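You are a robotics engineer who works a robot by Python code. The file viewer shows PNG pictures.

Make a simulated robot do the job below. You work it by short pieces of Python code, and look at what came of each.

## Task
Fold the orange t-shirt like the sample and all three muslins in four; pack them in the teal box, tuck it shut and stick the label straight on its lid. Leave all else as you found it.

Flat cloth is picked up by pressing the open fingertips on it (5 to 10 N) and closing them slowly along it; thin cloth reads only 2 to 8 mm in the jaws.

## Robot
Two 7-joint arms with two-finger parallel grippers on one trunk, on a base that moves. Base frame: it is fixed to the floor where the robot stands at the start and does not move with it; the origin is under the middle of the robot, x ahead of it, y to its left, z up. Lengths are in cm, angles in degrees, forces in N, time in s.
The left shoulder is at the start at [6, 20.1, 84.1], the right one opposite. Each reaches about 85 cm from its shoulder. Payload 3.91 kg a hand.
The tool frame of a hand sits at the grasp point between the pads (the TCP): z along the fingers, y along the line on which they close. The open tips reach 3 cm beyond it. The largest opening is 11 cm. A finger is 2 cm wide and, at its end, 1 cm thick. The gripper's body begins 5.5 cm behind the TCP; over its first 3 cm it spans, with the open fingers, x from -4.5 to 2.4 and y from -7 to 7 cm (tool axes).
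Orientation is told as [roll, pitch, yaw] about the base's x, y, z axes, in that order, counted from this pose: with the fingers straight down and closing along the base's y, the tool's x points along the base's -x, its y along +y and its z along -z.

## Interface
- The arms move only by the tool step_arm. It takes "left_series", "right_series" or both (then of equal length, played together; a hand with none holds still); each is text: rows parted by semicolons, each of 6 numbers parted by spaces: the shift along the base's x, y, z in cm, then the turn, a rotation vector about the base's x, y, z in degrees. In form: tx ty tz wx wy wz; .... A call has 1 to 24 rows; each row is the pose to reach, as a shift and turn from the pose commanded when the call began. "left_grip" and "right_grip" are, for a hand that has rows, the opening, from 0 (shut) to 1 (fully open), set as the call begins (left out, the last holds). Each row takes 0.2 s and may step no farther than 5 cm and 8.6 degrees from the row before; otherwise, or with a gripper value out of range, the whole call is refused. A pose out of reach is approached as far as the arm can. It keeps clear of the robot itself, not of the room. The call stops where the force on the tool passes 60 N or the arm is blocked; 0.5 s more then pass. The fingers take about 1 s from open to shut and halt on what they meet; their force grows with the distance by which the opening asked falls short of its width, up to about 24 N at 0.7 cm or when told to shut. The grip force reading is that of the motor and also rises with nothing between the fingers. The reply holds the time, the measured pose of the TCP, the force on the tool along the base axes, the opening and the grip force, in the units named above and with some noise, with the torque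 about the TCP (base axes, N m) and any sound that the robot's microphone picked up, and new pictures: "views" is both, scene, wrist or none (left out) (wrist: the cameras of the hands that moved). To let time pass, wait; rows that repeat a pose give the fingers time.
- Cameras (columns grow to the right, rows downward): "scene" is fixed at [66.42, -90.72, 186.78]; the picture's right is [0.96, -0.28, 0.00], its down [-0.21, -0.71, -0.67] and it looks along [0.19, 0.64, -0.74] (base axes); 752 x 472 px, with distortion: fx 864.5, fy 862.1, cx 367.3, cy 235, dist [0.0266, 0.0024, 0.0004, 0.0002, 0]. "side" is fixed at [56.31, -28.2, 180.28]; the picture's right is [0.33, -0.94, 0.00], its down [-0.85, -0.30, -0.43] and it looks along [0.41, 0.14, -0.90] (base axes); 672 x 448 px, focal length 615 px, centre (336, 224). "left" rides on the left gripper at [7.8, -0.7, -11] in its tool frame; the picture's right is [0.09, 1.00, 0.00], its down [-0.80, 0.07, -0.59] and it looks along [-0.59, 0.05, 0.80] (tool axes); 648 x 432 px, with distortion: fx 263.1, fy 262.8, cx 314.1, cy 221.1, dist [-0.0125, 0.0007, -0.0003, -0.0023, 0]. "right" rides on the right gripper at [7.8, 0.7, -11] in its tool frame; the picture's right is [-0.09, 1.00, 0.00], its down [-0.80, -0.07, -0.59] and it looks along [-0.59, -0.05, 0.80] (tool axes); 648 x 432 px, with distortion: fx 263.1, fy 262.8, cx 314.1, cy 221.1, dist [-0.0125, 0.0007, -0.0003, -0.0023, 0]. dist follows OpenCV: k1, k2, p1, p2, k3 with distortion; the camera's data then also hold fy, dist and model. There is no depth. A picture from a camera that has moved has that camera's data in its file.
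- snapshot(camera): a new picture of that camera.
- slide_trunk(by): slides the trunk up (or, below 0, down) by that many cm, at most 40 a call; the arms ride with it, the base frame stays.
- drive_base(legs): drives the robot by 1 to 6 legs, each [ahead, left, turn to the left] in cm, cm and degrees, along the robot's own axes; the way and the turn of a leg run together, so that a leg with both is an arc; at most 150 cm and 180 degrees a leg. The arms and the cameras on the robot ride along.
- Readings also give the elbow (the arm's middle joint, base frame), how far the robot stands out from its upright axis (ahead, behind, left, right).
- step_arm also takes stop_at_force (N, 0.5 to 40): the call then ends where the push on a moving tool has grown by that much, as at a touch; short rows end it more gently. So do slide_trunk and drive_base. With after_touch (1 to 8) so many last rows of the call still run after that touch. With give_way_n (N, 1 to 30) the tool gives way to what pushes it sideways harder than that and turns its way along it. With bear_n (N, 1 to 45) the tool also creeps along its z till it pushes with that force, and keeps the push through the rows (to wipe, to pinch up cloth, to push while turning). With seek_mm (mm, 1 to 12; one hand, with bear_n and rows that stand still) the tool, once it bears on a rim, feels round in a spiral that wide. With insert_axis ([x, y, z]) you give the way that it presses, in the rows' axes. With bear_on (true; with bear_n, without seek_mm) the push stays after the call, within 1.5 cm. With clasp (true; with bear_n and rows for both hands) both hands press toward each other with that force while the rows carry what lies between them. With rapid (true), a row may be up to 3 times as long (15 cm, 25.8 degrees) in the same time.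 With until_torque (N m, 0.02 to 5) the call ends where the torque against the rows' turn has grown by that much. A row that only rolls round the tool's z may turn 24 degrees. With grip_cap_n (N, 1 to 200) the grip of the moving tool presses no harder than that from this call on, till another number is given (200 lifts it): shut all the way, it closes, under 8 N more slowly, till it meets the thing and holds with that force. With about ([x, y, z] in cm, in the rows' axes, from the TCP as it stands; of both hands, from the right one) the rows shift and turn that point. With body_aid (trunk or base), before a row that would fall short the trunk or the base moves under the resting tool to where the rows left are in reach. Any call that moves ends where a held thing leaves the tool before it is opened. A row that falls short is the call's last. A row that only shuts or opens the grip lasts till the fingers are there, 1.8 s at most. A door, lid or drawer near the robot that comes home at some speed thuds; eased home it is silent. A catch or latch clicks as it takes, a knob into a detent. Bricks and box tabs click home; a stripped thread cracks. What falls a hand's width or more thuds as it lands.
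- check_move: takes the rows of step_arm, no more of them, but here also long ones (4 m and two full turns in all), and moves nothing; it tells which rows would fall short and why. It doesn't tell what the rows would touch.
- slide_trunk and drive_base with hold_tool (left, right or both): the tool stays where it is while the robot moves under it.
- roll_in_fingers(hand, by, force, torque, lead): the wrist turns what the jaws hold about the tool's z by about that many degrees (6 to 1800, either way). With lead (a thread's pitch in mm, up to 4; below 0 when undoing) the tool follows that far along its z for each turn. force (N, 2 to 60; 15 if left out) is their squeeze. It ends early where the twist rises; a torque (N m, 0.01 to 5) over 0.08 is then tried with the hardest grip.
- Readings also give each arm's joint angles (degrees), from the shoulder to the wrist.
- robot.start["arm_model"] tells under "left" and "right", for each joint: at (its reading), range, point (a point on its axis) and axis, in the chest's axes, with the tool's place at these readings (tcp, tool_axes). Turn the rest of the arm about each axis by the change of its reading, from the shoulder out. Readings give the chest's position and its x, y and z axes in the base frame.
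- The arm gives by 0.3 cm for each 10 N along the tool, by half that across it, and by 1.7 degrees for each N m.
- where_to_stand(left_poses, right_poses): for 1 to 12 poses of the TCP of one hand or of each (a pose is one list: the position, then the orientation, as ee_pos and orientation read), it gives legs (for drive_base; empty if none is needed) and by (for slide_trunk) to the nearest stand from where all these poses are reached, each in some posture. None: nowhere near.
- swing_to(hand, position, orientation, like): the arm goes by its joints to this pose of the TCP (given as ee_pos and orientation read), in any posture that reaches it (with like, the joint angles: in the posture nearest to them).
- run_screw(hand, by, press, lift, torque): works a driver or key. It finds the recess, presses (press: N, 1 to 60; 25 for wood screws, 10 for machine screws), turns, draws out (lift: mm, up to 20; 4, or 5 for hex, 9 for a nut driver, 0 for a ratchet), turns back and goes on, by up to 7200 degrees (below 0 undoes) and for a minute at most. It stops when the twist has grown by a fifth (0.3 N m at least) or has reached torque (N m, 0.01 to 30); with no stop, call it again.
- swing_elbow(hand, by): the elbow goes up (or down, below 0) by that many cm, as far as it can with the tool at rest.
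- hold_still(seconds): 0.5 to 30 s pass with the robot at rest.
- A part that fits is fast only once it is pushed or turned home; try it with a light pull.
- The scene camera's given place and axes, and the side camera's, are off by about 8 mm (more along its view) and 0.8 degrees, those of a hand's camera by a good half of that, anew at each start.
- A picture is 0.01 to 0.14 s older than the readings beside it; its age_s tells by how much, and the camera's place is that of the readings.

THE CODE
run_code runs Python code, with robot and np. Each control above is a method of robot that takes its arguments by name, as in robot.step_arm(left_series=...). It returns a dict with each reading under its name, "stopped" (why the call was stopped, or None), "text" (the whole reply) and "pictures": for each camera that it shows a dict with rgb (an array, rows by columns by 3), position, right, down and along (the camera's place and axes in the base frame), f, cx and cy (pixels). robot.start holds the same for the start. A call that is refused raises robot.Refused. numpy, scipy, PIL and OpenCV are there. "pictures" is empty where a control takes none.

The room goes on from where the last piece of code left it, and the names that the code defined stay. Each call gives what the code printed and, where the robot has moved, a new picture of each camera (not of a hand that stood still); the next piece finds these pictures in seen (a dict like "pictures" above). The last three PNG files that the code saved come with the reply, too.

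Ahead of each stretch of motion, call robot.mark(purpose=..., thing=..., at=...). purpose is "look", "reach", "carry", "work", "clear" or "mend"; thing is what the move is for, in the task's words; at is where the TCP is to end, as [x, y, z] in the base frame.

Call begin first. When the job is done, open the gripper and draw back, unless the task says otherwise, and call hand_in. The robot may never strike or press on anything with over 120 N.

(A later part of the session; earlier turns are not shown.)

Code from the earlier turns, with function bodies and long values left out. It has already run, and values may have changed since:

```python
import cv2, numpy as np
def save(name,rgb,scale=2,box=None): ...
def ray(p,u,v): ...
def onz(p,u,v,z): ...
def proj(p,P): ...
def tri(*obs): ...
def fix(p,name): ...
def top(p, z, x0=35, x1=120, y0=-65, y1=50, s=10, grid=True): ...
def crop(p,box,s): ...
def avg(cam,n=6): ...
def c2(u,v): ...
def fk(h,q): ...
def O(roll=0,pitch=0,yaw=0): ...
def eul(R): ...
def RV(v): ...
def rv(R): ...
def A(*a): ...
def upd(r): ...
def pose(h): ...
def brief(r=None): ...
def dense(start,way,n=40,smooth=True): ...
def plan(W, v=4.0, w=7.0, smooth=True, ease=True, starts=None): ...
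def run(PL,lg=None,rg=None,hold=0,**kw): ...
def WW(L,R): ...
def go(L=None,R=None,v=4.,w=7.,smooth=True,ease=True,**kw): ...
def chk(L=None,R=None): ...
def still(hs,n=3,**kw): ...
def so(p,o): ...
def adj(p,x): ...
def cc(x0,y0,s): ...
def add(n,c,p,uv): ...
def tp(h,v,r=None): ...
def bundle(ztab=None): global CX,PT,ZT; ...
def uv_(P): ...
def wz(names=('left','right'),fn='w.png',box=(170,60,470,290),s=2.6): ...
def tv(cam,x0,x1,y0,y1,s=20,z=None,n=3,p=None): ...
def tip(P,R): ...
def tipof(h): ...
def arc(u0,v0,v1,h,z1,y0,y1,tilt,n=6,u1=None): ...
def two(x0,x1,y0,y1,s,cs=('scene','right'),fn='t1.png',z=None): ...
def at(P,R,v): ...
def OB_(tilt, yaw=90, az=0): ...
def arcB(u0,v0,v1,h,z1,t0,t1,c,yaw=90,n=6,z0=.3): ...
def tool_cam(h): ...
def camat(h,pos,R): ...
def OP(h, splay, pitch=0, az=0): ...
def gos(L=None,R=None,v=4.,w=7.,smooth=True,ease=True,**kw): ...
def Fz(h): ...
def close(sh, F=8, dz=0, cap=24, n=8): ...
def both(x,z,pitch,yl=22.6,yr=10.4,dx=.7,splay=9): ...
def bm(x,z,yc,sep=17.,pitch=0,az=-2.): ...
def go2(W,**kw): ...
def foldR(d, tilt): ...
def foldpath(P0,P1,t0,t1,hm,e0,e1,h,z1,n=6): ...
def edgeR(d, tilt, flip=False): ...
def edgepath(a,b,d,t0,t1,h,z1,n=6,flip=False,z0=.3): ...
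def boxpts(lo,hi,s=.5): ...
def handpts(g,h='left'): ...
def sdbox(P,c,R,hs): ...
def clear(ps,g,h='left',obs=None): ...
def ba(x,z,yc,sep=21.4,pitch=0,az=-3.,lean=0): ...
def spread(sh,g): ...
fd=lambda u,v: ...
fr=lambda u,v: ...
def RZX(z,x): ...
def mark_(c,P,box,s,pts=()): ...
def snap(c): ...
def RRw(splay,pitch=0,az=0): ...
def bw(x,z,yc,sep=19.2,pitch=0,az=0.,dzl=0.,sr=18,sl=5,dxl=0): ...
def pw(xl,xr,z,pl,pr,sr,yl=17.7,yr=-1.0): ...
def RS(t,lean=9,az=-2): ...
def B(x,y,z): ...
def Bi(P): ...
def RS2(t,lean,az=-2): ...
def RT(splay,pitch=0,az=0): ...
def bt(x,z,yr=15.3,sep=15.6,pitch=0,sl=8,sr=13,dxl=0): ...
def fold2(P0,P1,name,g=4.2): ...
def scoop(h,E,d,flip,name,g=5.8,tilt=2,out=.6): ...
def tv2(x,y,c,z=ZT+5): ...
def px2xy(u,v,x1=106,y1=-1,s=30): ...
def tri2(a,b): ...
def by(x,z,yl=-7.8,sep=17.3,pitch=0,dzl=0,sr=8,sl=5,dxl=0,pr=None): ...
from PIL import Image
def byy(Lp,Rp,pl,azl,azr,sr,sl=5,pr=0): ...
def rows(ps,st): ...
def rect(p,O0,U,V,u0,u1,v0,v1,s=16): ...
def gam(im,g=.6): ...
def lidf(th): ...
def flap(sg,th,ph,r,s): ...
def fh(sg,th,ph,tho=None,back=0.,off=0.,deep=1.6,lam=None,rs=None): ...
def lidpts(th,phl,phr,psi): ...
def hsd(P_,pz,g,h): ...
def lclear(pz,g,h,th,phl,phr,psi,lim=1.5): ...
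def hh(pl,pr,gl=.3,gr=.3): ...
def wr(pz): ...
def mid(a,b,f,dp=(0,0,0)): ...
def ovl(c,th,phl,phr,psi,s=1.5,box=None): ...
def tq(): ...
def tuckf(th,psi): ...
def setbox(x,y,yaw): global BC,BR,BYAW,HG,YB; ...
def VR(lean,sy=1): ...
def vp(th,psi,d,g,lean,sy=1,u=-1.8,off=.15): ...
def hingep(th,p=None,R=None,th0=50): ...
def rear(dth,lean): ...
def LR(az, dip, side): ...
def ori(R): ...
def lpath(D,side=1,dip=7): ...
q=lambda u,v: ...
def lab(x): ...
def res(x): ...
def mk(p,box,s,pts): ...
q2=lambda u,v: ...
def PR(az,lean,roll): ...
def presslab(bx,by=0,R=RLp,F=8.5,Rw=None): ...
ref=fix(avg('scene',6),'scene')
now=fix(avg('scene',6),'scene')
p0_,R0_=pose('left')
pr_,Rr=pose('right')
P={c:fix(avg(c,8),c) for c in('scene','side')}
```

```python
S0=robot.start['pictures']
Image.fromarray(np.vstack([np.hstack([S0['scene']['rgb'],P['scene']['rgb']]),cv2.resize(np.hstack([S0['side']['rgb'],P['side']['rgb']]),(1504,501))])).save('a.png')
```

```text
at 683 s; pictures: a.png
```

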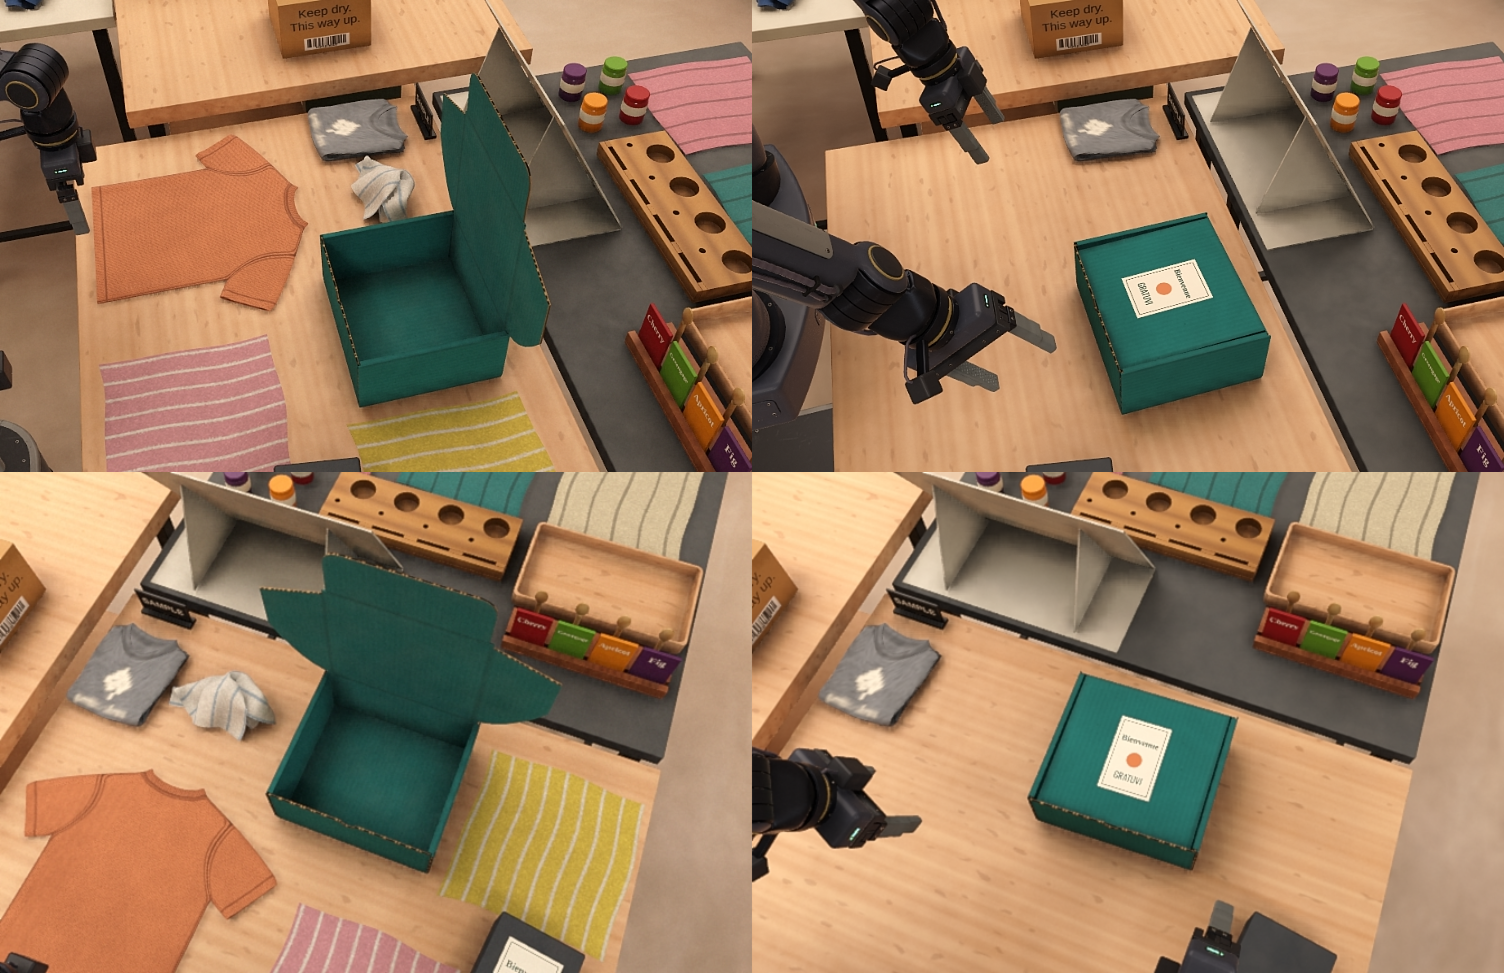

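Request:
hand_in()

```text
Handed in.
```

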